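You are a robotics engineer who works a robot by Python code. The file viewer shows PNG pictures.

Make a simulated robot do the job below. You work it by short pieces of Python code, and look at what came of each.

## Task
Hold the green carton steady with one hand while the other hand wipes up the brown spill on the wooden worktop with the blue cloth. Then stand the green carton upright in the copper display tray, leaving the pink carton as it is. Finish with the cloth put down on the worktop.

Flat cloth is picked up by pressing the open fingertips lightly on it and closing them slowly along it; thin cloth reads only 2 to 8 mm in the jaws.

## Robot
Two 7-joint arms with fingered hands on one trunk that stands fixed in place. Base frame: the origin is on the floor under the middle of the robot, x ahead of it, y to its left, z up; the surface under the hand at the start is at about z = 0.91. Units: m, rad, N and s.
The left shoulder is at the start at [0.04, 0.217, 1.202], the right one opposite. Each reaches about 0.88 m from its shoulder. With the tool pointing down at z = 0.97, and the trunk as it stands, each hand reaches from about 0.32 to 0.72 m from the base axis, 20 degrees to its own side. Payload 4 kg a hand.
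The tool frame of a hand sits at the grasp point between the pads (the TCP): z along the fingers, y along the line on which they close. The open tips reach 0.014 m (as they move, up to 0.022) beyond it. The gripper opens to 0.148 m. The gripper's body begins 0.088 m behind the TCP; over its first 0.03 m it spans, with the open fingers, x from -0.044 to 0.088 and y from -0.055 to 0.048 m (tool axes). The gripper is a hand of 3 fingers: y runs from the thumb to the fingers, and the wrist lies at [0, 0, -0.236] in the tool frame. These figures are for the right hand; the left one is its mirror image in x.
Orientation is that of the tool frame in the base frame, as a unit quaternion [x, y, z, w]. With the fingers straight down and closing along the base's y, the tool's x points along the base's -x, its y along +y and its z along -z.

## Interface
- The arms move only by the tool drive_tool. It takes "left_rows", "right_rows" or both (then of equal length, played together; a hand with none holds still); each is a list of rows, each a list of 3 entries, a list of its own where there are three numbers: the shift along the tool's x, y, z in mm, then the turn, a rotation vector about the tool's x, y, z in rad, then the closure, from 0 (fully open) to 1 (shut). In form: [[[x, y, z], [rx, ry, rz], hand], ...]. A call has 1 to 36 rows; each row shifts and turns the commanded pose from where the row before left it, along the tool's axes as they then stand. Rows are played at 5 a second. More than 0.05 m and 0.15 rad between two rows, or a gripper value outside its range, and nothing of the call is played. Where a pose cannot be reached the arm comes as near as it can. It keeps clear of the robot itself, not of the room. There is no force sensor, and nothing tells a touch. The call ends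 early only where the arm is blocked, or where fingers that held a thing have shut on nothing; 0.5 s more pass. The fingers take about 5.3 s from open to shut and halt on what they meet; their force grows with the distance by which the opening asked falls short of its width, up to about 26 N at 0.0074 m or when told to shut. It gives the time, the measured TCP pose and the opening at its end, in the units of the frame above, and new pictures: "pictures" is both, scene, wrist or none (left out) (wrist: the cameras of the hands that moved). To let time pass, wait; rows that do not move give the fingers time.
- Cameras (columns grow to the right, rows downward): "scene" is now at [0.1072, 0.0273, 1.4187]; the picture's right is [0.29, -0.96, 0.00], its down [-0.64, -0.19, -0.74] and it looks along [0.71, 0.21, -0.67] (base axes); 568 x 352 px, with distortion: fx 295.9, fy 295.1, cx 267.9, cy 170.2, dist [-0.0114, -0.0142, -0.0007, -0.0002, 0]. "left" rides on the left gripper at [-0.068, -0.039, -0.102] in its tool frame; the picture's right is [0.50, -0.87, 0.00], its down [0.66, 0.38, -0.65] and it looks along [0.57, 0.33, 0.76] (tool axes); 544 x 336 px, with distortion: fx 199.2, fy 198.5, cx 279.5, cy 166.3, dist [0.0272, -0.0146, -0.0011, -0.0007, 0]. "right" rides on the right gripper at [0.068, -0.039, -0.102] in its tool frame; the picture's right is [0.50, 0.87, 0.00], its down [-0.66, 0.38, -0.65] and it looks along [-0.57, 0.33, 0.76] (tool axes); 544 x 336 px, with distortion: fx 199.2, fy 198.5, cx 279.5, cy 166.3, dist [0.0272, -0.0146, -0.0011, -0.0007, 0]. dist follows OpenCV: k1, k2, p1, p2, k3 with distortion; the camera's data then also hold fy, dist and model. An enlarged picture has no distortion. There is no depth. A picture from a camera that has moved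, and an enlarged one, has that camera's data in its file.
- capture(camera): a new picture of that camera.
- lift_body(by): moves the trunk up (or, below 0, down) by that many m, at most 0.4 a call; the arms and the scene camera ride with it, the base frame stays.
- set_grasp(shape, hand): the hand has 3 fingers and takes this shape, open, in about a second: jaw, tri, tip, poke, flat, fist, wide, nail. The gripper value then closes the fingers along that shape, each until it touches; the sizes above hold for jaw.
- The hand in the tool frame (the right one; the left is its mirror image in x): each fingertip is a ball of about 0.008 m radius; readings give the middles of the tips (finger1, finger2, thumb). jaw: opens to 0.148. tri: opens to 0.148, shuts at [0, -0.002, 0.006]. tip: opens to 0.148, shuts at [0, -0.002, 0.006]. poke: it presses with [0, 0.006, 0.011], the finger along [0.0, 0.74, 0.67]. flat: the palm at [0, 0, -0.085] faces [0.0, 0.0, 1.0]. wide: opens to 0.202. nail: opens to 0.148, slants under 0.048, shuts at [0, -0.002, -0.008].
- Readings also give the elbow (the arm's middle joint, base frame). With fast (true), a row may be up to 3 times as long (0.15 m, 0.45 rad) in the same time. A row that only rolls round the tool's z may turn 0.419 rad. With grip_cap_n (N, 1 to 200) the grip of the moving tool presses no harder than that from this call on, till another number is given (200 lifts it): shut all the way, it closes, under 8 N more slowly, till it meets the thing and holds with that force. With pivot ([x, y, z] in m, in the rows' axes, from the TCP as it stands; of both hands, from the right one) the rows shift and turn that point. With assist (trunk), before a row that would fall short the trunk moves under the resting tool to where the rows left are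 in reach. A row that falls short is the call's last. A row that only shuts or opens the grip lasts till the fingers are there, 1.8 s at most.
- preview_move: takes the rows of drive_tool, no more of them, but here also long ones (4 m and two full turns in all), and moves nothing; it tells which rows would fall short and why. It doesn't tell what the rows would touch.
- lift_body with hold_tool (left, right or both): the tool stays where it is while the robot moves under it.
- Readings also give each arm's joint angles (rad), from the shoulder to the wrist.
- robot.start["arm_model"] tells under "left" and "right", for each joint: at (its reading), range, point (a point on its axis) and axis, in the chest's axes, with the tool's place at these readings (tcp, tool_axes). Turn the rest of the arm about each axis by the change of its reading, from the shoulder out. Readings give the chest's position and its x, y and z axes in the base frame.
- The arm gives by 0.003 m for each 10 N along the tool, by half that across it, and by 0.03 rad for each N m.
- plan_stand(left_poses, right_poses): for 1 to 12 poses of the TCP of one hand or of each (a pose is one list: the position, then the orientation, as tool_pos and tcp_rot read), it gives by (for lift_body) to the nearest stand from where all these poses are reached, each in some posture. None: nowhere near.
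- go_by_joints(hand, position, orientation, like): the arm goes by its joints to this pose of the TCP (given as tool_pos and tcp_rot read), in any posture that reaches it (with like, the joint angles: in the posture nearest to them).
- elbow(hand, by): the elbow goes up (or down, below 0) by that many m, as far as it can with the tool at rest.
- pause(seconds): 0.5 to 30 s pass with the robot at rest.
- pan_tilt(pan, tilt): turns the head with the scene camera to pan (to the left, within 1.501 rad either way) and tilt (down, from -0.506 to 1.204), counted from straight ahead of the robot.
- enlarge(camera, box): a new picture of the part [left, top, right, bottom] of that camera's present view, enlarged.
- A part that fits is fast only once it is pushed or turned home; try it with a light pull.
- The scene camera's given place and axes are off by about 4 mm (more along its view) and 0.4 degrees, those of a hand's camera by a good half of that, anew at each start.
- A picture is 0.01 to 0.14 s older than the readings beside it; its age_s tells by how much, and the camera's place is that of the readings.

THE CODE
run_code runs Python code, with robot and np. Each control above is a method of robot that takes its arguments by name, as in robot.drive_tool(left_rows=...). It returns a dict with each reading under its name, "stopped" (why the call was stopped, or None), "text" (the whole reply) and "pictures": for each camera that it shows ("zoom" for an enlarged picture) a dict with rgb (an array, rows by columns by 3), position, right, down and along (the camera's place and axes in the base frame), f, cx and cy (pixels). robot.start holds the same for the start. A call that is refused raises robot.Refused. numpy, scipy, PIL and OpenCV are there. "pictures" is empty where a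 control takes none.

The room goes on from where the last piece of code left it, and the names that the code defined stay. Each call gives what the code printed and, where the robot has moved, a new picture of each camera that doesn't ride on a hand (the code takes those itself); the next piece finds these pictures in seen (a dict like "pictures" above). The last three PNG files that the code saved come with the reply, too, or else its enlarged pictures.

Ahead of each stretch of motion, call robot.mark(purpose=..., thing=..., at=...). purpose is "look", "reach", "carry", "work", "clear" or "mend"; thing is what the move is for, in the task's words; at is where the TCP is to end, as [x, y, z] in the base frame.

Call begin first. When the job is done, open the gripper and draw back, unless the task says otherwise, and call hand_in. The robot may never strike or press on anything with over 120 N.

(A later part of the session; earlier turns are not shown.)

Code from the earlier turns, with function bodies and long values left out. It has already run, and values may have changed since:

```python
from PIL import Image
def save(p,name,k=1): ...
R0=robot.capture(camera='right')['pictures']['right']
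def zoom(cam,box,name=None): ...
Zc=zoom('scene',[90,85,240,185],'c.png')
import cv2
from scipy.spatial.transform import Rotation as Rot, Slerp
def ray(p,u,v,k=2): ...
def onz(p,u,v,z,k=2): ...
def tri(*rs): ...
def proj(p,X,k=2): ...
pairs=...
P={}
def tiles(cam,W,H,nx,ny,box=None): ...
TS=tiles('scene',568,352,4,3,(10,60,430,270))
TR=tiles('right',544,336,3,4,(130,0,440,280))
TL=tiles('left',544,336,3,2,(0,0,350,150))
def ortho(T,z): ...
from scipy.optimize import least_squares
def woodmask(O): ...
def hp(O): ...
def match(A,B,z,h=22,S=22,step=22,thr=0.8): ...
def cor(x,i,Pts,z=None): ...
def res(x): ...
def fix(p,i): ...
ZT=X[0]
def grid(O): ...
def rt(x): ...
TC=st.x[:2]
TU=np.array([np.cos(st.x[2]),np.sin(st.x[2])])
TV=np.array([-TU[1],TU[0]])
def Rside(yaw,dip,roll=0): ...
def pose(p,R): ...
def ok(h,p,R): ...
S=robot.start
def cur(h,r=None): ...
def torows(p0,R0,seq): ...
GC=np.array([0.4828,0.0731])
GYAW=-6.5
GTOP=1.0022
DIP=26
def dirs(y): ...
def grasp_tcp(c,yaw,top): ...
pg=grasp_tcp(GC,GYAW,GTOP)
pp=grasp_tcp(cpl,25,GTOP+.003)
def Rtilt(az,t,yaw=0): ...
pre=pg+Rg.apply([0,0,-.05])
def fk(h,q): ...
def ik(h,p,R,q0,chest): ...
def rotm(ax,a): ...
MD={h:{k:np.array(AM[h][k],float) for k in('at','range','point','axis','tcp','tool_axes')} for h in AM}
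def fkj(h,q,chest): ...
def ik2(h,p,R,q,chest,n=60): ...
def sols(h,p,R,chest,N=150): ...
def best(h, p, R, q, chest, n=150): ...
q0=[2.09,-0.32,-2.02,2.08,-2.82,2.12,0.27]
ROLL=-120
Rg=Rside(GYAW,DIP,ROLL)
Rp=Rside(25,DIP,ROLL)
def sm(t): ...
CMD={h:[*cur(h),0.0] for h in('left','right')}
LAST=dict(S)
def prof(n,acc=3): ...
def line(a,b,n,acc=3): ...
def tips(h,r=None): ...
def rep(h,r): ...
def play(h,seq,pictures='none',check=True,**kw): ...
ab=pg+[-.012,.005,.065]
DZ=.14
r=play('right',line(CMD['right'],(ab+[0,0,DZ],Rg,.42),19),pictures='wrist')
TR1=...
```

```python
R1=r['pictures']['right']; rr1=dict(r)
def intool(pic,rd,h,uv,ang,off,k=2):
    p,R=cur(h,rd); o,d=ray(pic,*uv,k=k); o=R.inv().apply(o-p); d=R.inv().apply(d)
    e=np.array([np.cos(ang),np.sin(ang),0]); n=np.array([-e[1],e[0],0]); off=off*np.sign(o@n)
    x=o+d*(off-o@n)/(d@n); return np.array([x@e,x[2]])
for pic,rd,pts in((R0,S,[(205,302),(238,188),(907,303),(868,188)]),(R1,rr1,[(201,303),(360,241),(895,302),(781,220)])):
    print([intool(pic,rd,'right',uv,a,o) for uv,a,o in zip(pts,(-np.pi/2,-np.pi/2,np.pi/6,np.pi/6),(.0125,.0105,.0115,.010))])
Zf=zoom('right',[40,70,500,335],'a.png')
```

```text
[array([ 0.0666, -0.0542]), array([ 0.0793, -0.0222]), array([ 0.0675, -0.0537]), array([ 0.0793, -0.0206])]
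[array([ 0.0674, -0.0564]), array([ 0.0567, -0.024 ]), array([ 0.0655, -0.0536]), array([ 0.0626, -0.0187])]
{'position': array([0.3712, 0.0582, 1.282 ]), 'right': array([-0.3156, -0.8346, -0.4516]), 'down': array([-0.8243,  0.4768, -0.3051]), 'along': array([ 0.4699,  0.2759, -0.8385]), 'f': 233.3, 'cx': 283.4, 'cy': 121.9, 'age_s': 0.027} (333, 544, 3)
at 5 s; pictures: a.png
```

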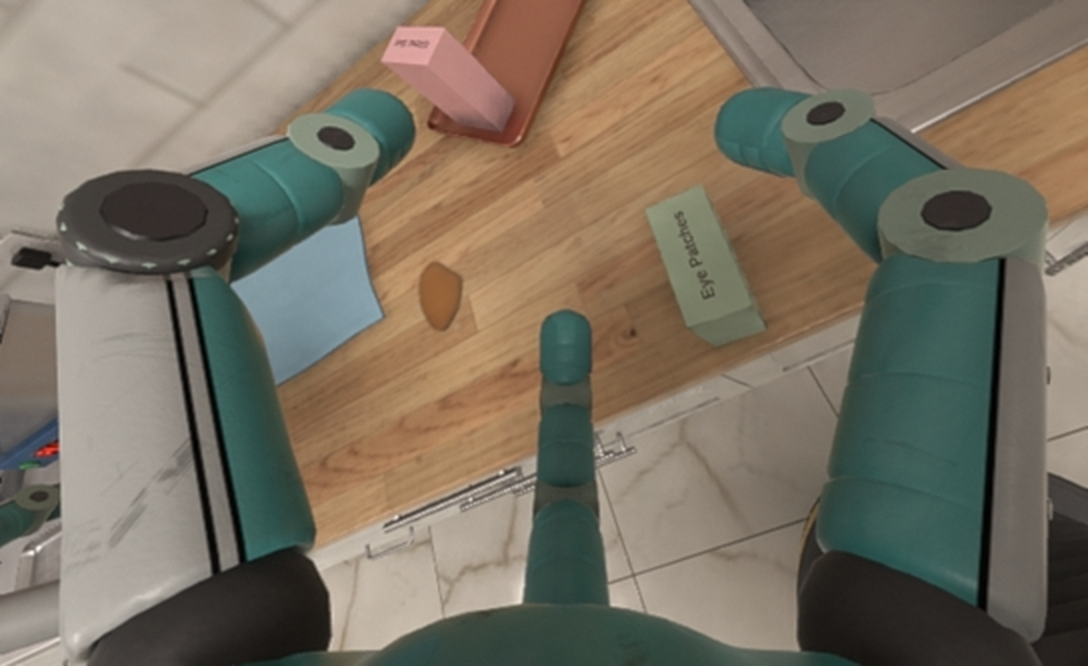

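```python
def tcpB(c,yaw,top,dip,back):
    a,n=dirs(yaw); d=np.radians(dip)
    return np.array([c[0],c[1],top+0.008-0.0318*np.cos(d)+0.006*np.sin(d)])-back*a
cpl=TC+0.022*TU-0.013*TV
for dip,back in((10,.017),(14,.020),(18,.024)):
  pg=tcpB(GC,GYAW,GTOP,dip,back);pp=tcpB(cpl,25,GTOP+.003,dip,back);Rg=Rside(GYAW,dip,-90);Rp=Rside(25,dip,-90)
  for u_ in(.15,.17,.19,.21):
    U=np.array([0,0,u_]); pr,Rr=CMD['right'][:2]; ab=pg+[-.004,0,.03]
    seq=[(pr+(ab+U-pr)*t,Slerp([0,1],Rot.concatenate([Rr,Rg]))(t)) for t in np.linspace(0,1,6)[1:]]
    seq+=[(pg+U,Rg),(pg+U+[0,0,.03],Rg)]
    seq+=[(pg+(pp-pg)*t+U+[0,-.04*np.sin(np.pi*t),.03+.02*np.sin(np.pi*t)],Rside(GYAW+(25-GYAW)*t**1.5,dip,-90)) for t in np.linspace(0,1,13)[1:]]
    seq+=[(pp+U,Rp),(pp+U+Rp.apply([0,0,-.05]),Rp),(pp+U+Rp.apply([0,0,-.1])+[0,0,.05],Rp)]
    print(dip,u_,'reach',np.linalg.norm(pp+U+Rp.apply([0,0,-.236])-[.0393,-.2163,1.202]),robot.preview_move(right_rows=torows(pr,Rr,[(p,R,.4) for p,R in seq]))['text'].split('\n')[0])
    c_=np.array(S['chest position']); q=np.array(LAST['right_joint angles']);ms=[];j6=[]
    for p,R in seq:
        q,m,el,e=best('right',p,R,q,c_,40);ms.append(round(m,2));j6.append(round(q[5],2))
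    print(np.array(ms),j6[-4:-2])
```

```text
10 0.15 reach 0.6326844629273205 right hand would fall short: row 4, 5, 6, 7, 8, 15, 16, 17, 18, 19, 20, 21, 22 (row 4: the arm would meet the robot's body; short by 0.003 m and 0.052 rad; another posture of the arm reaches the last pose; with assist the robot looks for a place from which the rows are in reach)
[ 0.13  0.11  0.08  0.04 -0.   -0.05  0.    0.04  0.07  0.09  0.06  0.03
 -0.01 -0.05 -0.07 -0.1  -0.1  -0.06  0.2   0.06 -0.2  -0.15] [np.float64(0.29), np.float64(0.33)]
10 0.17 reach 0.6321122277947298 right hand would fall short: row 5, 6, 7, 16, 17, 18, 19, 20, 21, 22 (row 5: the arm would meet the robot's body; short by 0.004 m and 0.087 rad; another posture of the arm reaches the last pose; with assist the robot looks for a place from which the rows are in reach)
[ 0.14  0.12  0.1   0.06  0.03 -0.02  0.03  0.07  0.11  0.12  0.1   0.06
  0.02 -0.01 -0.03 -0.05 -0.05  0.01  0.23  0.15 -0.14 -0.09] [np.float64(0.27), np.float64(0.32)]
10 0.19 reach 0.6321725297935687 right hand would fall short: row 6, 21, 22 (row 6: the arm would meet the robot's body; short by 0.028 m and 0.0 rad; another posture of the arm reaches the last pose; with assist the robot looks for a place from which the rows are in reach)
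[ 0.14  0.14  0.12  0.09  0.06  0.02  0.07  0.1   0.14  0.15  0.13  0.09
  0.06  0.03  0.01 -0.    0.01  0.09  0.22  0.25 -0.07 -0.02] [np.float64(0.26), np.float64(0.3)]
10 0.21 reach 0.6328651881116427 right hand would fall short: row 6 (row 6: the arm would meet the robot's body; short by 0.006 m and 0.0 rad; another posture of the arm reaches the last pose; with assist the robot looks for a place from which the rows are in reach)
[ 0.15  0.15  0.14  0.12  0.1   0.05  0.1   0.14  0.17  0.18  0.16  0.13
  0.1   0.07  0.05  0.05  0.08  0.18  0.22  0.25 -0.    0.05] [np.float64(0.26), np.float64(0.3)]
14 0.15 reach 0.6325823324017297 right hand would fall short: row 6 (row 6: the arm would meet the robot's body; short by 0.028 m and 0.0 rad; another posture of the arm reaches the last pose; with assist the robot looks for a place from which the rows are in reach)
[0.14 0.13 0.1  0.08 0.05 0.   0.05 0.09 0.13 0.15 0.13 0.1  0.07 0.04
 0.03 0.03 0.05 0.15 0.23 0.24 0.   0.04] [np.float64(0.28), np.float64(0.31)]
14 0.17 reach 0.632547227527237 every row is in reach
[0.14 0.14 0.12 0.1  0.08 0.03 0.08 0.12 0.16 0.18 0.16 0.13 0.1  0.08
 0.07 0.08 0.12 0.24 0.23 0.24 0.07 0.12] [np.float64(0.29), np.float64(0.31)]
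14 0.19 reach 0.6331442038256181 every row is in reach
[0.15 0.15 0.14 0.13 0.11 0.07 0.11 0.16 0.19 0.21 0.19 0.17 0.14 0.12
 0.12 0.13 0.18 0.32 0.22 0.24 0.15 0.19] [np.float64(0.31), np.float64(0.32)]
14 0.21 reach 0.6343714768363703 every row is in reach
[0.16 0.16 0.16 0.15 0.15 0.1  0.15 0.19 0.22 0.24 0.22 0.2  0.18 0.17
 0.17 0.19 0.25 0.33 0.22 0.24 0.23 0.27] [np.float64(0.35), np.float64(0.34)]
18 0.15 reach 0.6330506041012178 every row is in reach
[0.15 0.14 0.13 0.11 0.09 0.05 0.1  0.14 0.18 0.21 0.19 0.17 0.15 0.14
 0.14 0.16 0.22 0.34 0.23 0.24 0.22 0.26] [np.float64(0.35), np.float64(0.35)]
18 0.17 reach 0.6335476367012498 every row is in reach
[0.15 0.15 0.15 0.14 0.13 0.08 0.13 0.17 0.21 0.24 0.22 0.2  0.19 0.18
 0.18 0.21 0.28 0.34 0.23 0.24 0.3  0.34] [np.float64(0.39), np.float64(0.38)]
18 0.19 reach 0.6346748368941066 every row is in reach
[0.16 0.16 0.17 0.16 0.16 0.11 0.16 0.2  0.24 0.27 0.25 0.24 0.23 0.22
 0.23 0.27 0.35 0.34 0.22 0.24 0.38 0.42] [np.float64(0.44), np.float64(0.41)]
18 0.21 reach 0.6364288563566104 every row is in reach
[0.16 0.18 0.18 0.19 0.19 0.14 0.19 0.23 0.27 0.29 0.28 0.27 0.27 0.27
 0.28 0.32 0.39 0.34 0.21 0.23 0.43 0.5 ] [np.float64(0.48), np.float64(0.44)]
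at 5 s; pictures: scene
```

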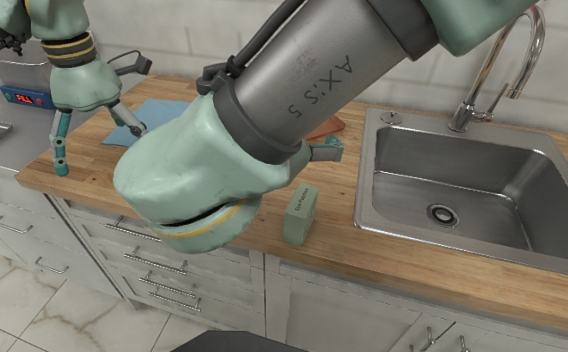

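```python
DIP=18;BACK=.023
pg=tcpB(GC,GYAW,GTOP,DIP,BACK);Rg=Rside(GYAW,DIP,-90)
robot.mark(purpose='reach',thing='green carton',at=[float(a) for a in pg])
r=robot.lift_body(by=-.16); LAST.update(r)
for h in CMD: CMD[h][0]=CMD[h][0]-[0,0,.16]; rep(h,r)
rr2=dict(r)
R2=robot.capture(camera='right')['pictures']['right'];L2=robot.capture(camera='left')['pictures']['left']
TR2=tiles('right',544,336,3,3,(130,0,440,280));TL2=tiles('left',544,336,2,2,(0,0,350,250))
def overlay(p,pts,name,k=2,edges=()):
    im=cv2.resize(np.asarray(p['rgb']).astype('uint8'),None,fx=k,fy=k,interpolation=cv2.INTER_CUBIC)
    uv=[tuple(int(round(a)) for a in proj(p,x,k)) for x in pts]
    for a in uv: cv2.circle(im,a,3,(255,0,0),1)
    for i,j in edges: cv2.line(im,uv[i],uv[j],(255,0,0),1)
    Image.fromarray(im).save(name)
gp=[P[k] for k in P if k.startswith('g ')]
overlay(fix(R2,1),gp+[P['knot1'],P['knot2']],'r.png');save(L2,'l.png',2)
```

```text
left t 7.6 stop None pos [0.4074 0.3916 0.9542] err mm [-0.4 -1.1  2.7] rot err [-0.     0.002 -0.   ] gap 0.148
  tips tool [[-0.0705, 0.0408, 0.0058], [0.0714, 0.0412, 0.0066], [0.0003, -0.0813, 0.006]] 
  tips base [[0.4778, 0.4325, 0.9482], [0.3359, 0.4326, 0.9477], [0.4073, 0.3103, 0.9484]] 
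  q [1.852, 1.192, -1.431, 1.897, -2.293, 2.466, -1.777] elbow [0.1967, 0.5453, 1.0912] chest [0.0035, 0.0013, 1.0423]
right t 7.6 stop None pos [0.4387 0.0894 1.0175] err mm [-1.7 -1.2  2. ] rot err [ 0.001 -0.005 -0.004] gap 0.0852
  tips tool [[0.0438, 0.0253, 0.0051], [-0.0438, 0.0245, 0.0063], [0.0004, -0.051, 0.0061]] 
  tips base [[0.4373, 0.0386, 1.0152], [0.4287, 0.1165, 0.976], [0.4662, 0.1114, 1.0549]] 
  q [2.482, -0.264, -1.913, 2.086, -2.382, 1.808, 1.365] elbow [0.2599, -0.0925, 1.3107] chest [0.0035, 0.0013, 1.0423]
at 8 s; pictures: scene, r.png, l.png
```

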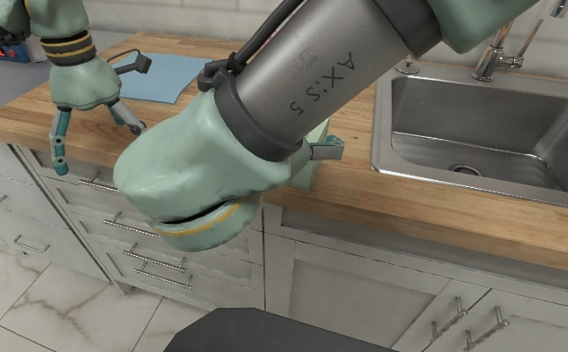

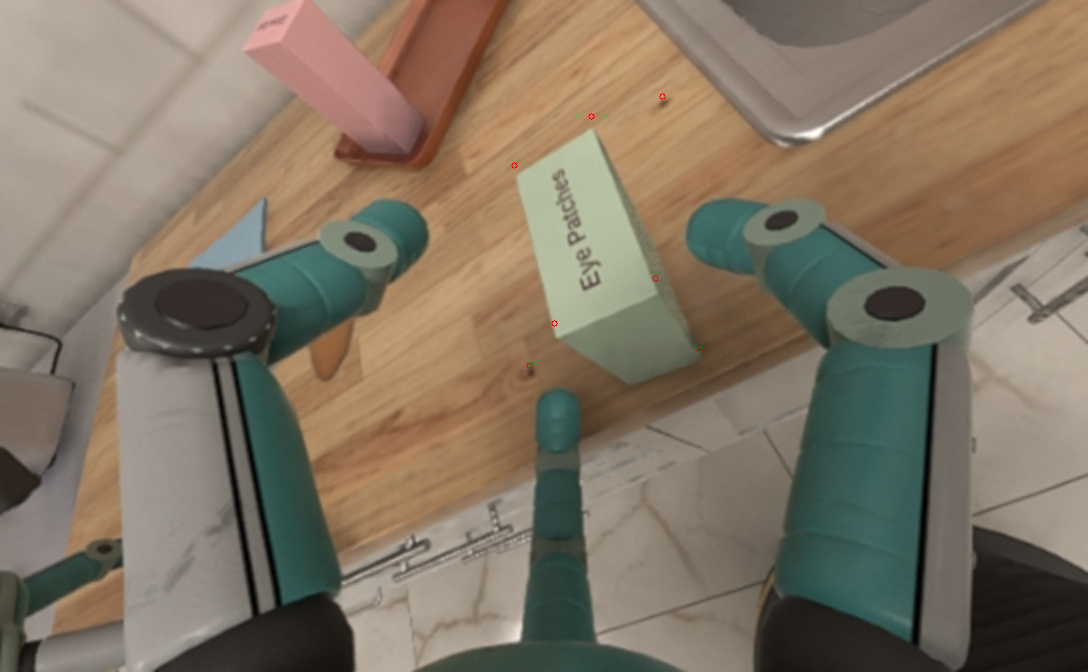

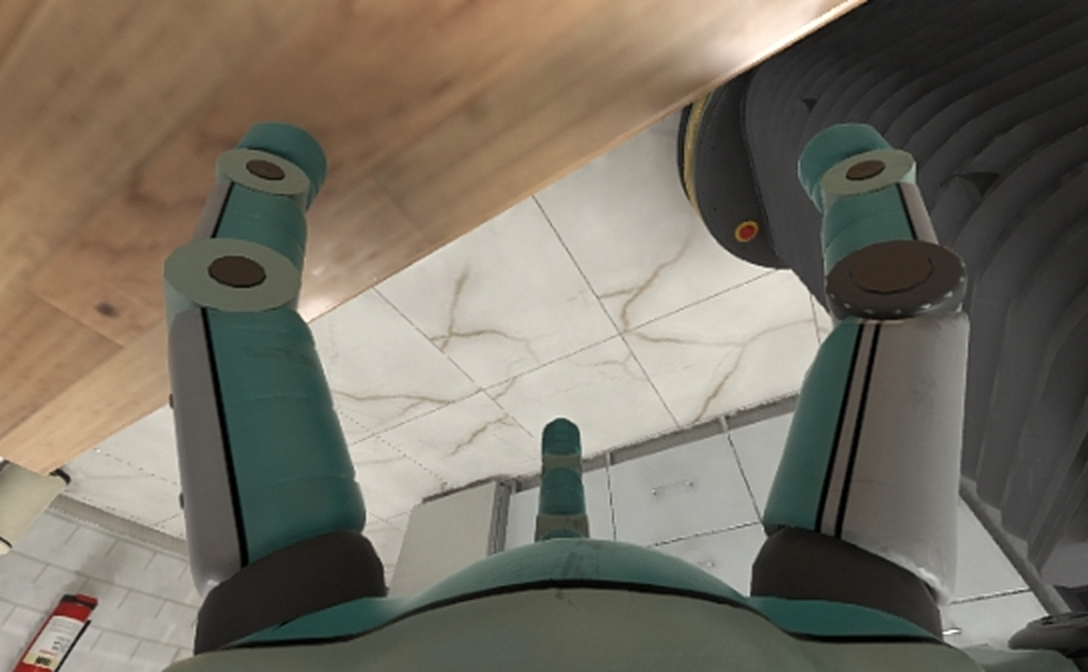

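```python
Wg2=zoom('right',[225,50,375,200],'a.png')
ZREF=0.913
REF=ortho(TS,ZREF)
VIEWS=[dict(T=TS,cam=0,M=None)]
def addview(T,cam,**kw):
    M=match(REF,ortho(T,ZREF),ZREF,**{**dict(h=18,step=16,thr=.7),**kw}); print('matches',len(M))
    if len(M)>3: VIEWS.append(dict(T=T,cam=cam,M=M))
addview(TR,1,step=24);addview(TL,2,step=12);addview(TR1,1,step=24);addview(TR2,1);addview(TL2,2,step=8)
def CM(p): return np.array([p['right'],p['down'],p['along']]).T
def vcor(x,cam,p,vi=None):
    m=x[1+6*cam:7+6*cam]; A=CM(p); t=A@m[:3]; r=A@m[3:]
    if vi is not None: n=x[19+6*vi:25+6*vi]; t=t+n[:3]; r=r+n[3:]
    return t,Rot.from_rotvec(r)
def fx(p,cam,vi=None):
    t,R=vcor(XB,cam,p,vi); q=dict(p); q['position']=np.array(p['position'])+t
    for k in('right','down','along'): q[k]=R.apply(np.array(p[k]))
    return q
def bundle():
    global XB,ZT
    def pl(x,vi,Pts):
        V=VIEWS[vi];p=V['T'][0];t,R=vcor(x,V['cam'],p,vi);d=R.apply(Pts-p['position']);o=p['position']+t
        return o+d*(x[0]-o[2])/d[:,2:3]
    def rs(x):
        o=[((pl(x,0,V['M'][:,0])-pl(x,i,V['M'][:,1]))[:,:2]/[.0007,.0012]).ravel() for i,V in enumerate(VIEWS) if i]
        o+=[x[1:4]/[.004,.004,.006],x[4:7]/.006,x[7:10]/.0022,x[10:13]/.004,x[13:16]/.0022,x[16:19]/.004,(x[19:].reshape(-1,6)/[.0006,.0006,.0006,.002,.002,.002]).ravel()]
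        return np.concatenate(o)
    x0=np.zeros(19+6*len(VIEWS));x0[0]=.913
    so=least_squares(rs,x0,loss='soft_l1',x_scale=.003);XB=so.x;ZT=XB[0]
    print('ZT',ZT,'+-',np.sqrt(np.diag(np.linalg.inv(so.jac.T@so.jac)))[0],'rms',np.std(so.fun));print(XB[1:].reshape(-1,6))
bundle()
```

```text
{'position': array([0.371 , 0.0571, 1.1241]), 'right': array([-0.3145, -0.8339, -0.4536]), 'down': array([-0.8239,  0.4771, -0.3059]), 'along': array([ 0.4715,  0.2775, -0.8371]), 'f': 443.6, 'cx': 226.5, 'cy': 257.3, 'age_s': 0.049} (333, 544, 3)
matches 286
matches 97
matches 188
matches 234
matches 63
ZT 0.9116947378026642 +- 0.0021792643947587775 rms 0.5951023978348282
[[ 0.004   0.0022  0.0008 -0.0084 -0.0071  0.0006]
 [ 0.0007 -0.0029  0.0029  0.0011 -0.0004  0.0016]
 [ 0.0003  0.005  -0.0007 -0.0004  0.0018 -0.0017]
 [-0.     -0.0001 -0.      0.0002  0.0007  0.0003]
 [-0.      0.0001 -0.0001 -0.0013 -0.0006 -0.0004]
 [-0.0001 -0.0005 -0.0002 -0.001   0.0006  0.0011]
 [ 0.0001 -0.0002 -0.      0.0001 -0.0001 -0.0003]
 [ 0.      0.0001  0.     -0.0007  0.0007 -0.0009]
 [ 0.      0.0005  0.0004  0.001  -0.0005 -0.0004]]
at 8 s; pictures: a.png
```

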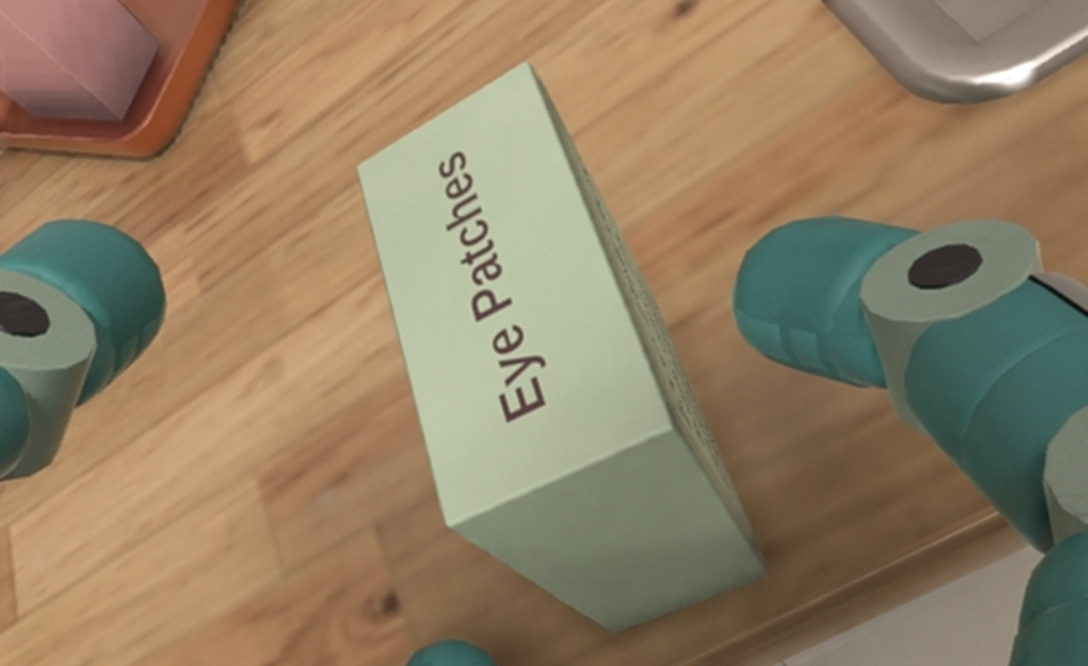

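```python
w2={'g near-left':(448,526),'g near-right':(672,425),'g far-right':(529,61),'g far-left':(357,167),'g bottom near-right':(767,575)}
for n,uv in w2.items():
    a,u,v,b,s_,t=pairs[n]; x,e=tri(ray(fx(a,0,0),u,v),ray(fx(b,1,1),s_,t),ray(fx(Wg2,1,4),*uv)); P[n]=x; print(n,x,e)
def tipover(p,h,name,rd=None,k=2):
    im=cv2.resize(np.asarray(p['rgb']).astype('uint8'),None,fx=k,fy=k,interpolation=cv2.INTER_CUBIC)
    for w in tips(h,rd):
        d=w-p['position'];d/=np.linalg.norm(d);a=np.cross(d,[0,0,1.]);a/=np.linalg.norm(a);b=np.cross(d,a)
        pts=np.array([proj(p,w+.008*(np.cos(t)*a+np.sin(t)*b),k) for t in np.linspace(0,6.283,40)]).round().astype(np.int32)
        cv2.polylines(im,[pts],True,(255,0,0),1)
    Image.fromarray(im).save(name)
Zr=robot.enlarge(camera='right',box=[140,80,420,240])['pictures']['zoom'];Zl=robot.enlarge(camera='left',box=[100,40,470,240])['pictures']['zoom']
tipover(fx(Zr,1),'right','a.png');tipover(fx(Zl,2),'left','b.png')
```

```text
g near-left [0.4416 0.0972 1.0013] [0.0001, 0.0002, 0.0003]
g near-right [0.4377 0.0589 1.0005] [0.0001, 0.0001, 0.0002]
g far-right [0.5206 0.0493 1.001 ] [0.0002, 0.0001, 0.0001]
g far-left [0.5254 0.0884 1.0007] [0.0, 0.0002, 0.0003]
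g bottom near-right [0.4377 0.0586 0.9123] [0.0003, 0.0002, 0.0005]
at 8 s; pictures: a.png, b.png
```

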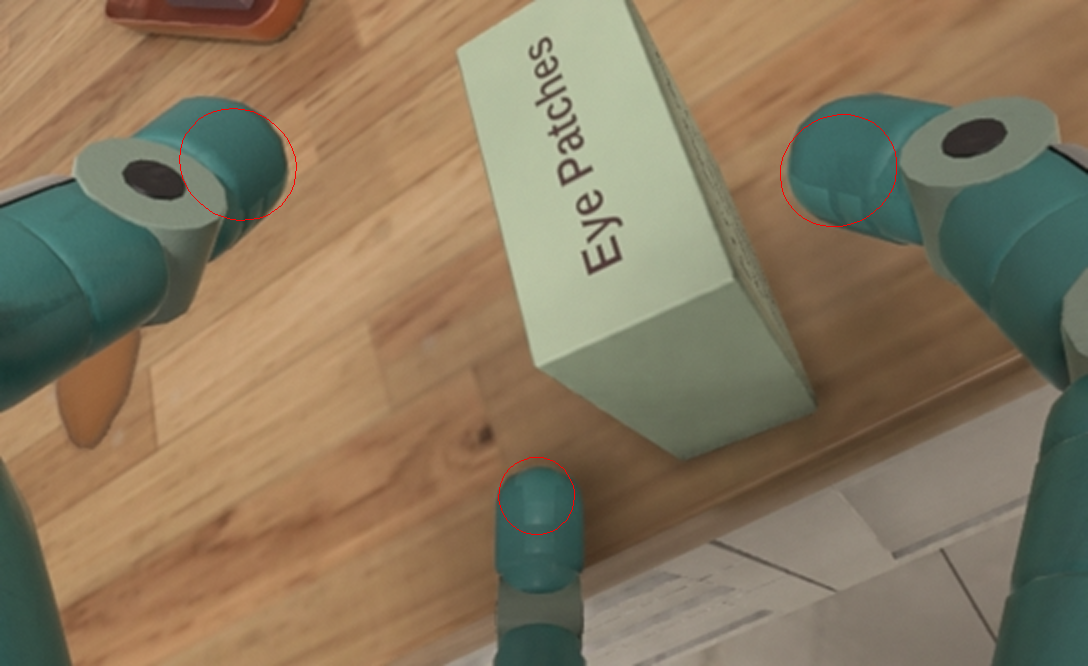

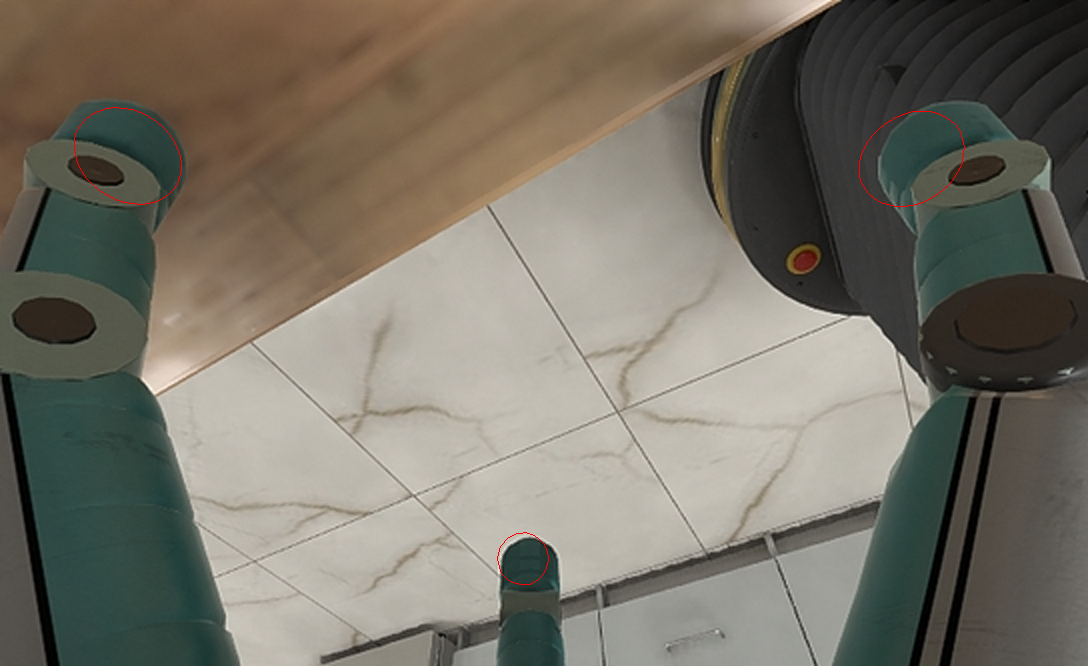

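```python
GC=np.mean([P[k][:2] for k in list(w2)[:4]],0);GTOP=1.0009
pg=tcpB(GC,GYAW,GTOP,DIP,BACK)+[0,0,.0005];print(pg)
CMD['right'][0]=np.array(LAST['right_tool_pos'])
robot.mark(purpose='reach',thing='green carton',at=[float(a) for a in pg])
r=play('right',line(CMD['right'],(pg,Rg,.56),8,2),pictures='wrist')
if r:
    Zr=robot.enlarge(camera='right',box=[150,40,410,240])['pictures']['zoom'];overlay(fx(Zr,1),[P[k] for k in w2],'a.png')
    a,n=dirs(GYAW)
    for t in tips('right'): print((t-[*GC,0])@a,(t-[*GC,0])@n,t[2]-GTOP)
```

```text
[0.4585 0.0761 0.981 ]
right t 9.8 stop None pos [0.4582 0.0762 0.9815] err mm [-0.3  0.1  0.5] rot err [ 0.002 -0.    -0.   ] gap 0.0642
  tips tool [[0.0343, 0.0201, 0.0063], [-0.034, 0.0197, 0.0056], [-0.0002, -0.0414, 0.0053]] 
  tips base [[0.4541, 0.0422, 0.9604], [0.4613, 0.1101, 0.9611], [0.4759, 0.0743, 1.0192]] 
  q [2.288, -0.305, -1.998, 2.14, -2.772, 2.126, 1.852] elbow [0.3039, -0.0797, 1.2557] chest [0.0039, 0.0014, 1.0423]
-0.02351546270036869 -0.034143066829378586 -0.04054015811668288
-0.024031908931420785 0.034155619009976206 -0.0397899608709219
-0.005460894548066871 0.00021780727613838108 0.01833991406006219
at 10 s; pictures: scene, a.png
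```

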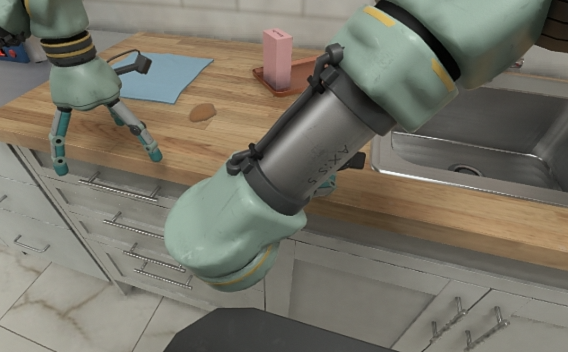

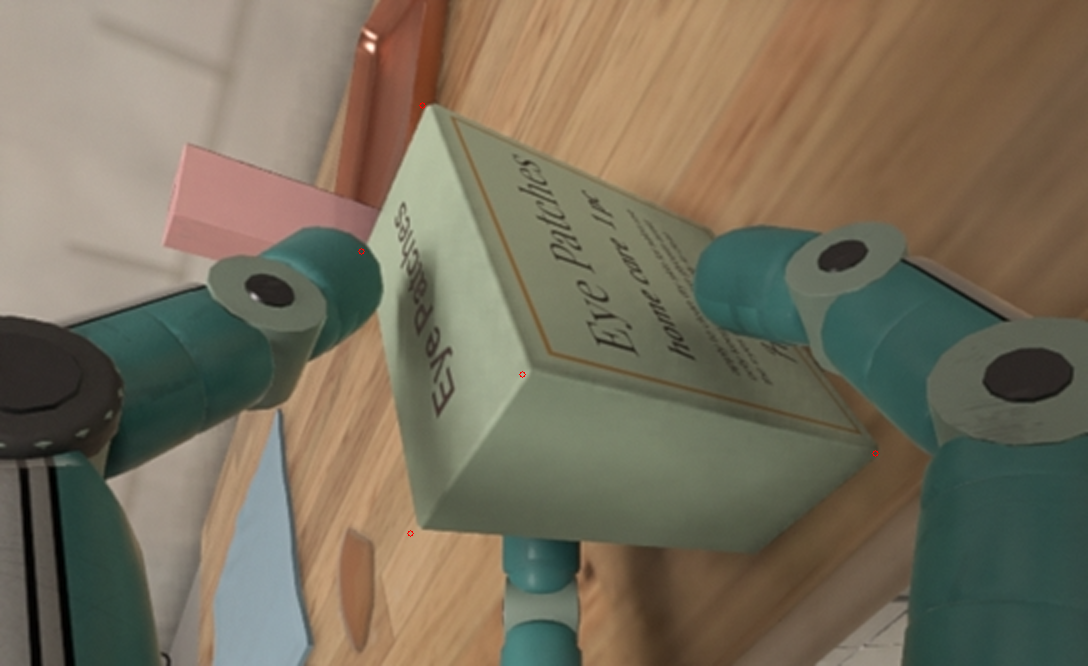

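```python
GTOP=0.9997
pg=pg-[0,0,.003]
robot.mark(purpose='reach',thing='green carton',at=[float(a) for a in pg])
p_=CMD['right'][0]
seq=[(p_+(pg-p_)*t,Rg,c) for t,c in((.5,.595),(1,.63),(1,.66),(1,.69),(1,.72),(1,.72))]
r=play('right',seq,pictures='wrist',grip_cap_n=10)
if r:
    Zr=robot.enlarge(camera='right',box=[150,40,410,240])['pictures']['zoom'];overlay(fx(Zr,1),[P[k]-[0,0,.0012] for k in w2],'a.png')
    for t in tips('right'): print((t-[*GC,0])@a,(t-[*GC,0])@n,t[2]-GTOP)
    print(r['text'])
```

```text
right t 11.7 stop None pos [0.4581 0.0755 0.9777] err mm [-0.4 -0.6 -0.3] rot err [-0.001 -0.001 -0.003] gap 0.0477
  tips tool [[0.0259, 0.0138, 0.0047], [-0.0254, 0.0147, 0.0048], [0.0001, -0.0303, 0.0046]] 
  tips base [[0.4553, 0.0497, 0.9632], [0.4611, 0.1007, 0.9622], [0.4717, 0.0738, 1.0051]] 
  q [2.283, -0.311, -2.005, 2.142, -2.777, 2.128, 1.859] elbow [0.3059, -0.0785, 1.2555] chest [0.0038, 0.0015, 1.0424]
-0.023152420811889236 -0.026514139946294694 -0.03654783735252176
-0.023189375409747717 0.02478515089689485 -0.03749197364752721
-0.00961171552590867 -0.0007055825248097323 0.0054167627787808925
time_s: 11.7
left_tool_pos: [0.4068, 0.3913, 0.9525]
left_tcp_rot: [-0.001, 1.0, -0.001, -0.001]
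left_finger_gap: 0.148
left_shape: jaw
left_fingertips: [[-0.0705, 0.0408, 0.0058], [0.0714, 0.0412, 0.0066], [0.0003, -0.0813, 0.006]]
left_joint angles: [1.85, 1.192, -1.429, 1.897, -2.293, 2.464, -1.775]
left_elbow: [0.1967, 0.5453, 1.0912]
right_tool_pos: [0.4581, 0.0755, 0.9777]
right_tcp_rot: [-0.538, 0.604, -0.44, 0.391]
right_finger_gap: 0.0477
right_shape: jaw
right_fingertips: [[0.0259, 0.0138, 0.0047], [-0.0254, 0.0147, 0.0048], [0.0001, -0.0303, 0.0046]]
right_joint angles: [2.283, -0.311, -2.005, 2.142, -2.777, 2.128, 1.859]
right_elbow: [0.3059, -0.0785, 1.2555]
right joints allow a turn about the tool's z of: [1.222, 0.0]
trunk travel left (down, up): [-0.213, 0.293]
chest position: [0.0038, 0.0015, 1.0424]
chest axes: [[1.0, 0.0, -0.0035], [0.0, 1.0, -0.0026], [0.0035, 0.0026, 1.0]]
head pan, tilt: [0.293, 0.728]
at 12 s; pictures: scene, a.png
```

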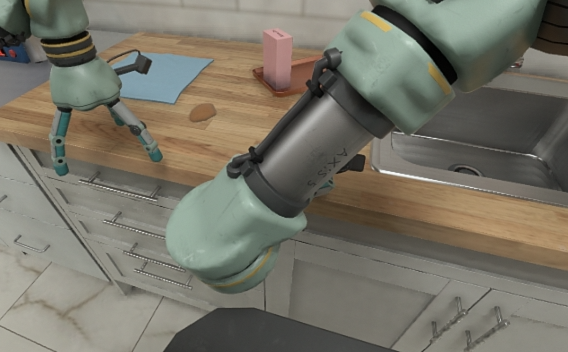

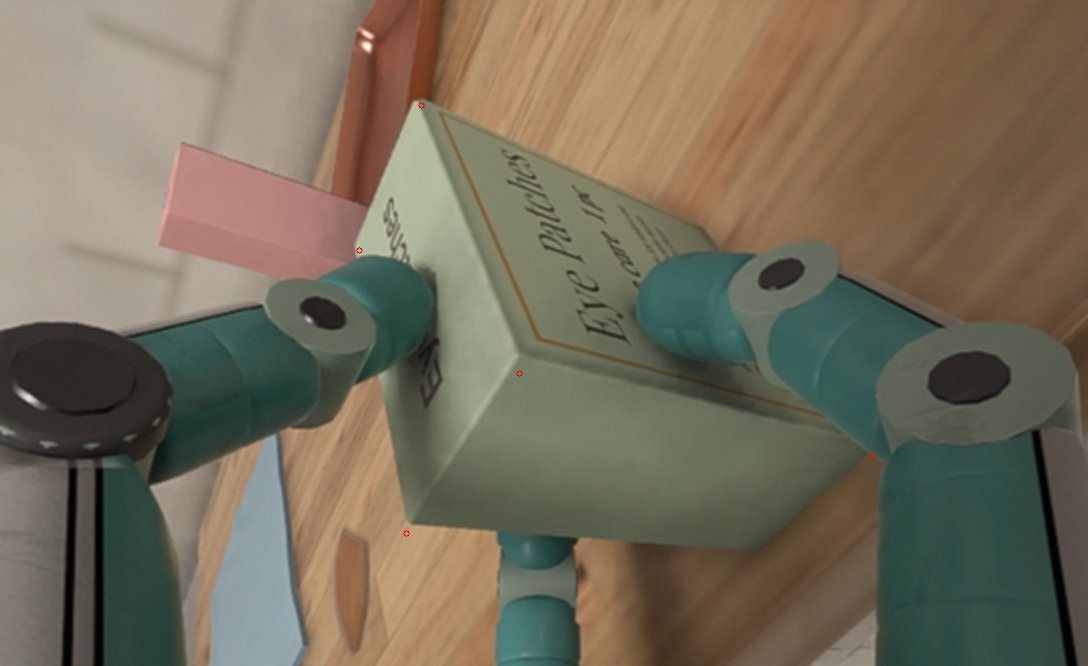

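```python
Zr_hold=Zr; HOLD=dict(LAST)
for n_ in('cloth nr','cloth fr','cloth fl'):
    a_,u,v,b,s_,t=pairs[n_]; print(n_,tri(ray(fx(a_,0,0),u,v),ray(fx(b,1,1),s_,t)))
SP=np.array([onz(fx(Zc,0,0),*uv,ZT) for uv in [(820,615),(835,555),(880,505),(940,499),(978,570),(920,622),(845,637)]]);print(SP)
M=np.array([.685,.489]);Rl=Rtilt(30,25)
def pinch_tcp(c,z,M=M,R=Rl):
    r_=max(.082-.075*c,.011); mid=np.array([.866*r_/2,(.5*r_-r_)/2,.006])
    return np.array([*M,z])-R.apply(mid)
C0=.34
tgt=pinch_tcp(C0,.934);print(tgt,np.linalg.norm(tgt+Rl.apply([0,0,-.236])-[.039,.216,1.042]))
CMD['left'][0]=np.array(LAST['left_tool_pos'])
seq=line(CMD['left'],(tgt,Rl,C0),14)
seq=[(p+[0,0,.03*np.sin(np.pi*t)],R,c) for (p,R,c),t in zip(seq,prof(14))]
robot.mark(purpose='reach',thing='blue cloth',at=[float(a) for a in pinch_tcp(C0,.920)])
r=play('left',seq,pictures='wrist')
if r:
    save(r['pictures']['left'],'l.png',2);TL3=tiles('left',544,336,3,3,(130,0,440,280));addview(TL3,2,step=8);bundle()
    Zs=robot.enlarge(camera='scene',box=[100,40,240,135])['pictures']['zoom'];tipover(fx(Zs,0),'left','a.png')
```

```text
cloth nr (array([0.6151, 0.4049, 0.9174]), [0.0, 0.0])
cloth fr (array([0.8727, 0.4249, 0.918 ]), [0.0005, 0.0005])
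cloth fl (array([0.8524, 0.685 , 0.9198]), [0.0002, 0.0002])
[[0.576  0.3465 0.9117]
 [0.6073 0.3561 0.9117]
 [0.6387 0.3526 0.9117]
 [0.6486 0.3321 0.9117]
 [0.615  0.3017 0.9117]
 [0.583  0.3104 0.9117]
 [0.5681 0.3328 0.9117]]
[0.705  0.5005 0.9514] 0.637337404627618
left t 15.8 stop None pos [0.7042 0.5009 0.9542] err mm [-0.8  0.4  2.8] rot err [-0.001  0.003  0.002] gap 0.0975
  tips tool [[-0.0485, 0.0279, 0.0061], [0.049, 0.0279, 0.0061], [0.0007, -0.0565, 0.0055]] 
  tips base [[0.7504, 0.5276, 0.9722], [0.6596, 0.5313, 0.9367], [0.7079, 0.4469, 0.9371]] 
  q [1.737, 0.632, -1.379, 0.606, -2.478, 1.752, -2.162] elbow [0.3471, 0.407, 1.1014] chest [0.0051, 0.0022, 1.0435]
matches 5
ZT 0.9105610808774854 +- 0.0020503958403820387 rms 0.594950741681925
[[ 0.0034  0.0023  0.0016 -0.0085 -0.0062  0.0017]
 [ 0.0006 -0.0029  0.004   0.0014 -0.0004  0.0029]
 [-0.001   0.0041 -0.0007 -0.0013  0.001  -0.0003]
 [-0.     -0.0001 -0.      0.0003  0.0007  0.0002]
 [-0.      0.     -0.0001 -0.0016 -0.0011 -0.001 ]
 [-0.     -0.0007 -0.0003 -0.0013  0.0003  0.0011]
 [ 0.0001 -0.0002 -0.     -0.0002 -0.0001 -0.0006]
 [ 0.      0.0001 -0.     -0.001   0.0007 -0.0011]
 [ 0.0001  0.0003  0.0002  0.0005 -0.0005 -0.0004]
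 [-0.0001  0.0003  0.0002  0.0008  0.0006  0.    ]]
at 16 s; pictures: scene, l.png, a.png
```

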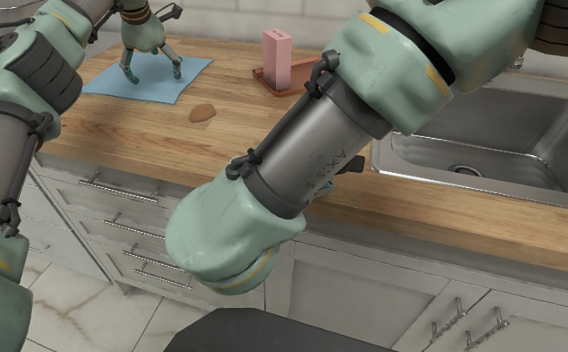

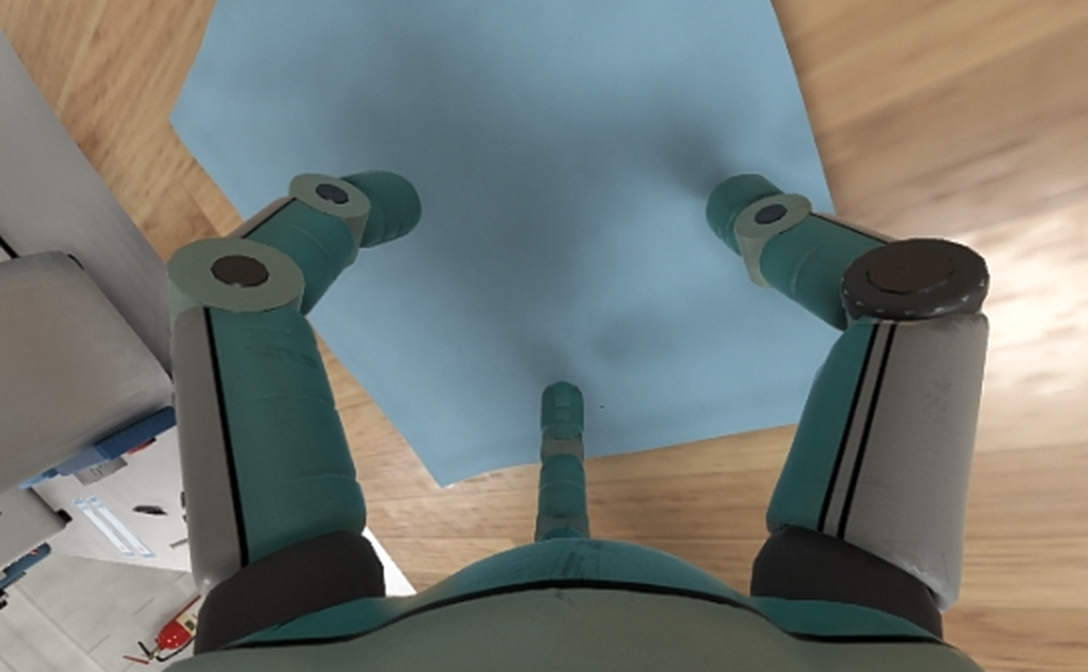

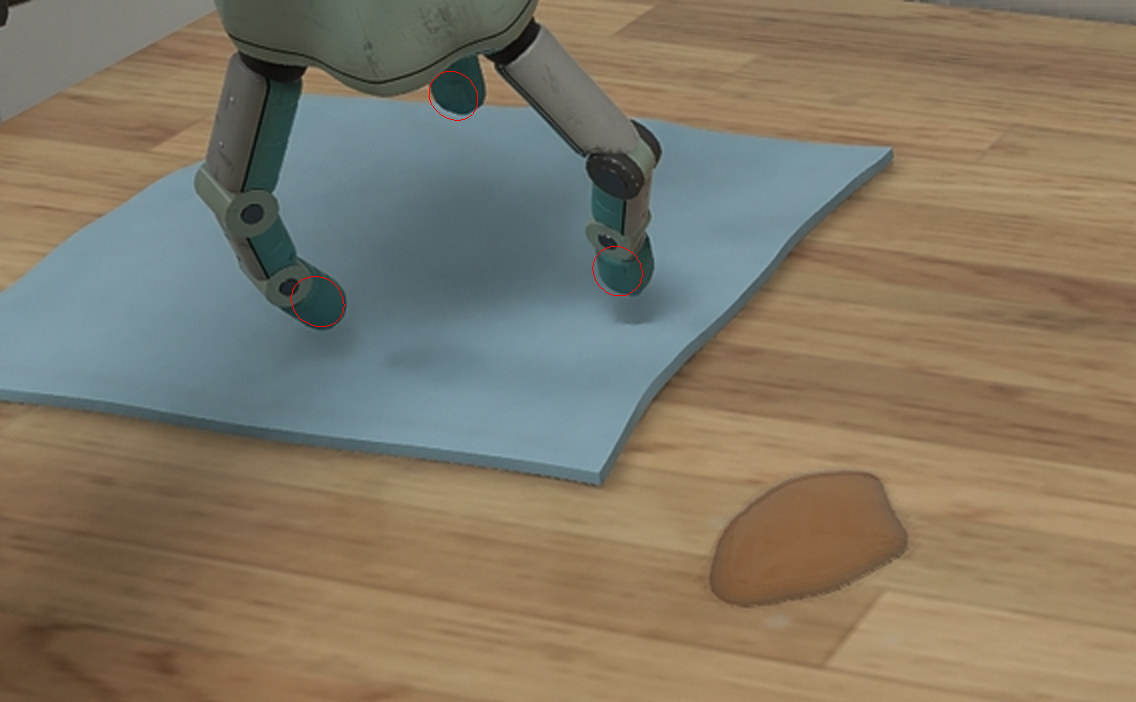

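```python
CMD['left'][0]=np.array(LAST['left_tool_pos']); M=np.array([.684,.489])
tgt=pinch_tcp(C0,.920,M)
robot.mark(purpose='reach',thing='blue cloth',at=[float(a) for a in tgt])
r=play('left',line(CMD['left'],(tgt,Rl,C0),4,2),pictures='wrist')
def look(box=[100,40,240,135],name='a.png'):
    Z=robot.enlarge(camera='scene',box=box)['pictures']['zoom'];save(Z,name,2);return Z
if r: save(r['pictures']['left'],'l.png',2);Zs=look()
```

```text
left t 16.9 stop None pos [0.7047 0.4991 0.9386] err mm [ 0.7 -1.4  1.2] rot err [0.004 0.001 0.001] gap 0.0974
  tips tool [[-0.0485, 0.0279, 0.0061], [0.049, 0.0279, 0.0061], [0.0007, -0.0565, 0.0055]] 
  tips base [[0.7509, 0.5256, 0.9568], [0.6602, 0.5297, 0.9212], [0.7084, 0.4452, 0.9212]] 
  q [1.705, 0.653, -1.374, 0.656, -2.477, 1.733, -2.122] elbow [0.3436, 0.4156, 1.0892] chest [0.0048, 0.0021, 1.0435]
at 17 s; pictures: scene, l.png, a.png
```

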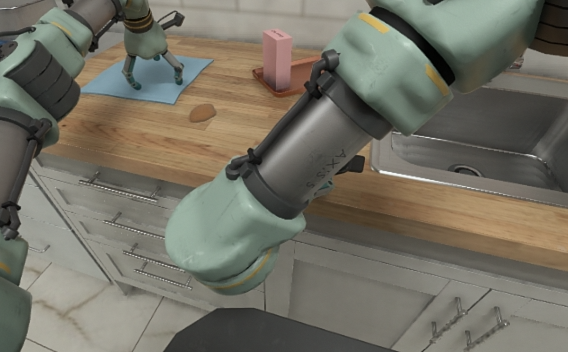

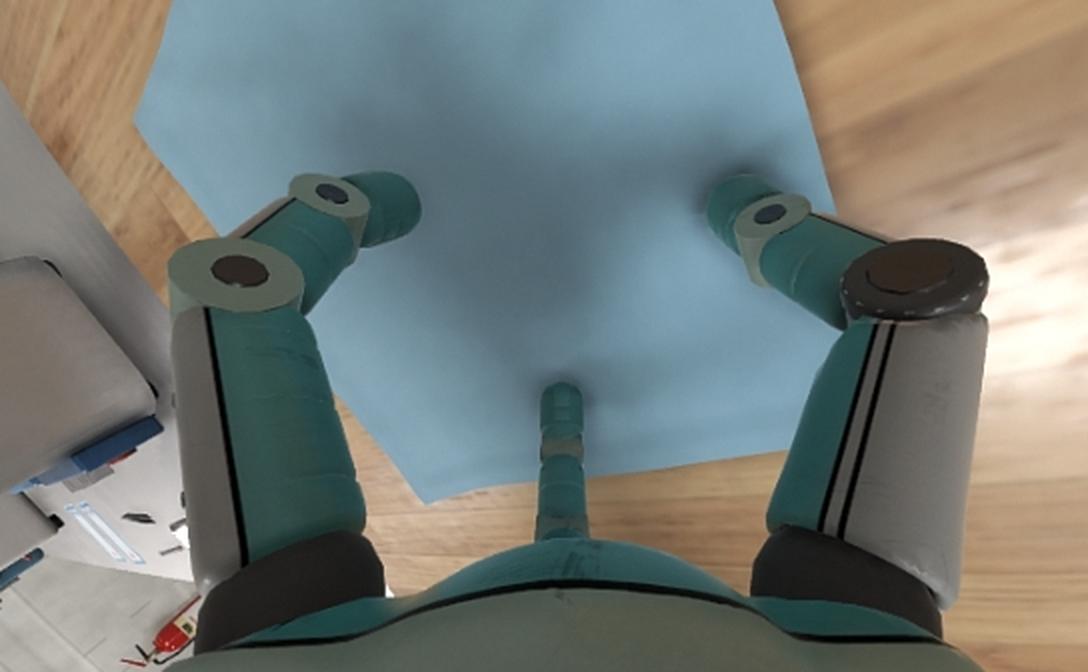

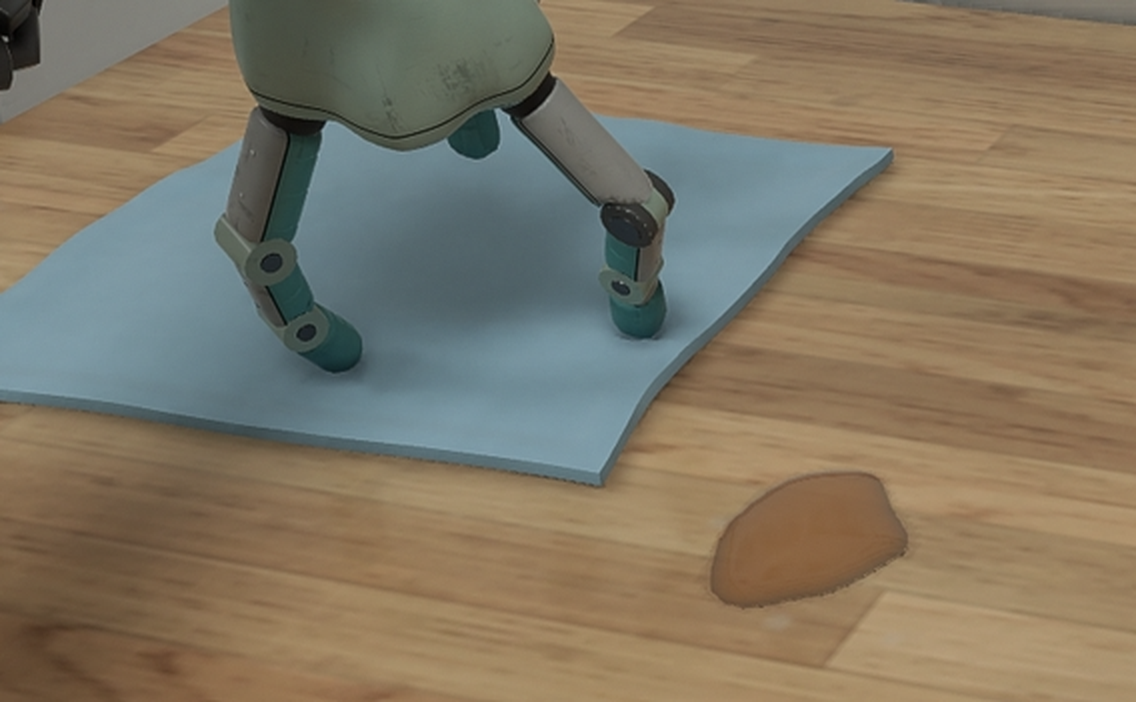

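```python
ZP=.9178
robot.mark(purpose='reach',thing='blue cloth',at=[float(a) for a in pinch_tcp(1,ZP,M)])
seq=[(pinch_tcp(c,ZP,M),Rl,c) for c in np.linspace(C0,.64,12)]
r=play('left',seq,pictures='wrist',grip_cap_n=200)
if r: save(r['pictures']['left'],'l.png',2);Zs=look();print(r['right_finger_gap'],r['right_fingertips'])
```

```text
left t 20.3 stop stopped in row 12 (left hand): the held thing left the tool; the commanded pose is now the measured one pos [0.6955 0.4933 0.932 ] err mm [ 0.4 -2.1  1.6] rot err [0.002 0.001 0.   ] gap 0.0571
  tips tool [[-0.0302, 0.0166, 0.0057], [0.0277, 0.0169, 0.0061], [0.0006, -0.0352, 0.0034]] 
  tips base [[0.725, 0.5095, 0.9414], [0.6713, 0.5122, 0.92], [0.6976, 0.4597, 0.9212]] 
  q [1.688, 0.71, -1.377, 0.794, -2.484, 1.754, -2.054] elbow [0.3352, 0.4333, 1.0825] chest [0.0046, 0.0019, 1.0435]
time_s: 20.3
left_tool_pos: [0.6955, 0.4933, 0.932]
left_tcp_rot: [0.0, 0.976, 0.109, 0.187]
left_finger_gap: 0.0571
left_shape: jaw
left_fingertips: [[-0.0302, 0.0166, 0.0057], [0.0277, 0.0169, 0.0061], [0.0006, -0.0352, 0.0034]]
left_joint angles: [1.688, 0.71, -1.377, 0.794, -2.484, 1.754, -2.054]
left_elbow: [0.3352, 0.4333, 1.0825]
right_tool_pos: [0.4579, 0.0753, 0.9781]
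right_tcp_rot: [-0.538, 0.604, -0.439, 0.392]
right_finger_gap: 0.0466
right_shape: jaw
right_fingertips: [[0.0269, 0.0138, 0.0053], [-0.0254, 0.0147, 0.0048], [-0.0007, -0.0301, 0.0046]]
right_joint angles: [2.283, -0.314, -2.007, 2.142, -2.779, 2.129, 1.861]
right_elbow: [0.3049, -0.0801, 1.2566]
left joints allow a turn about the tool's z of: [1.047, -5.236]
trunk travel left (down, up): [-0.214, 0.292]
chest position: [0.0046, 0.0019, 1.0435]
chest axes: [[1.0, -0.0001, -0.0039], [0.0001, 1.0, -0.0019], [0.0039, 0.0019, 1.0]]
head pan, tilt: [0.293, 0.728]
stopped in row 12 (left hand): the held thing left the tool; the commanded pose is now the measured one
0.0466 [[0.0269, 0.0138, 0.0053], [-0.0254, 0.0147, 0.0048], [-0.0007, -0.0301, 0.0046]]
at 20 s; pictures: scene, l.png, a.png
```

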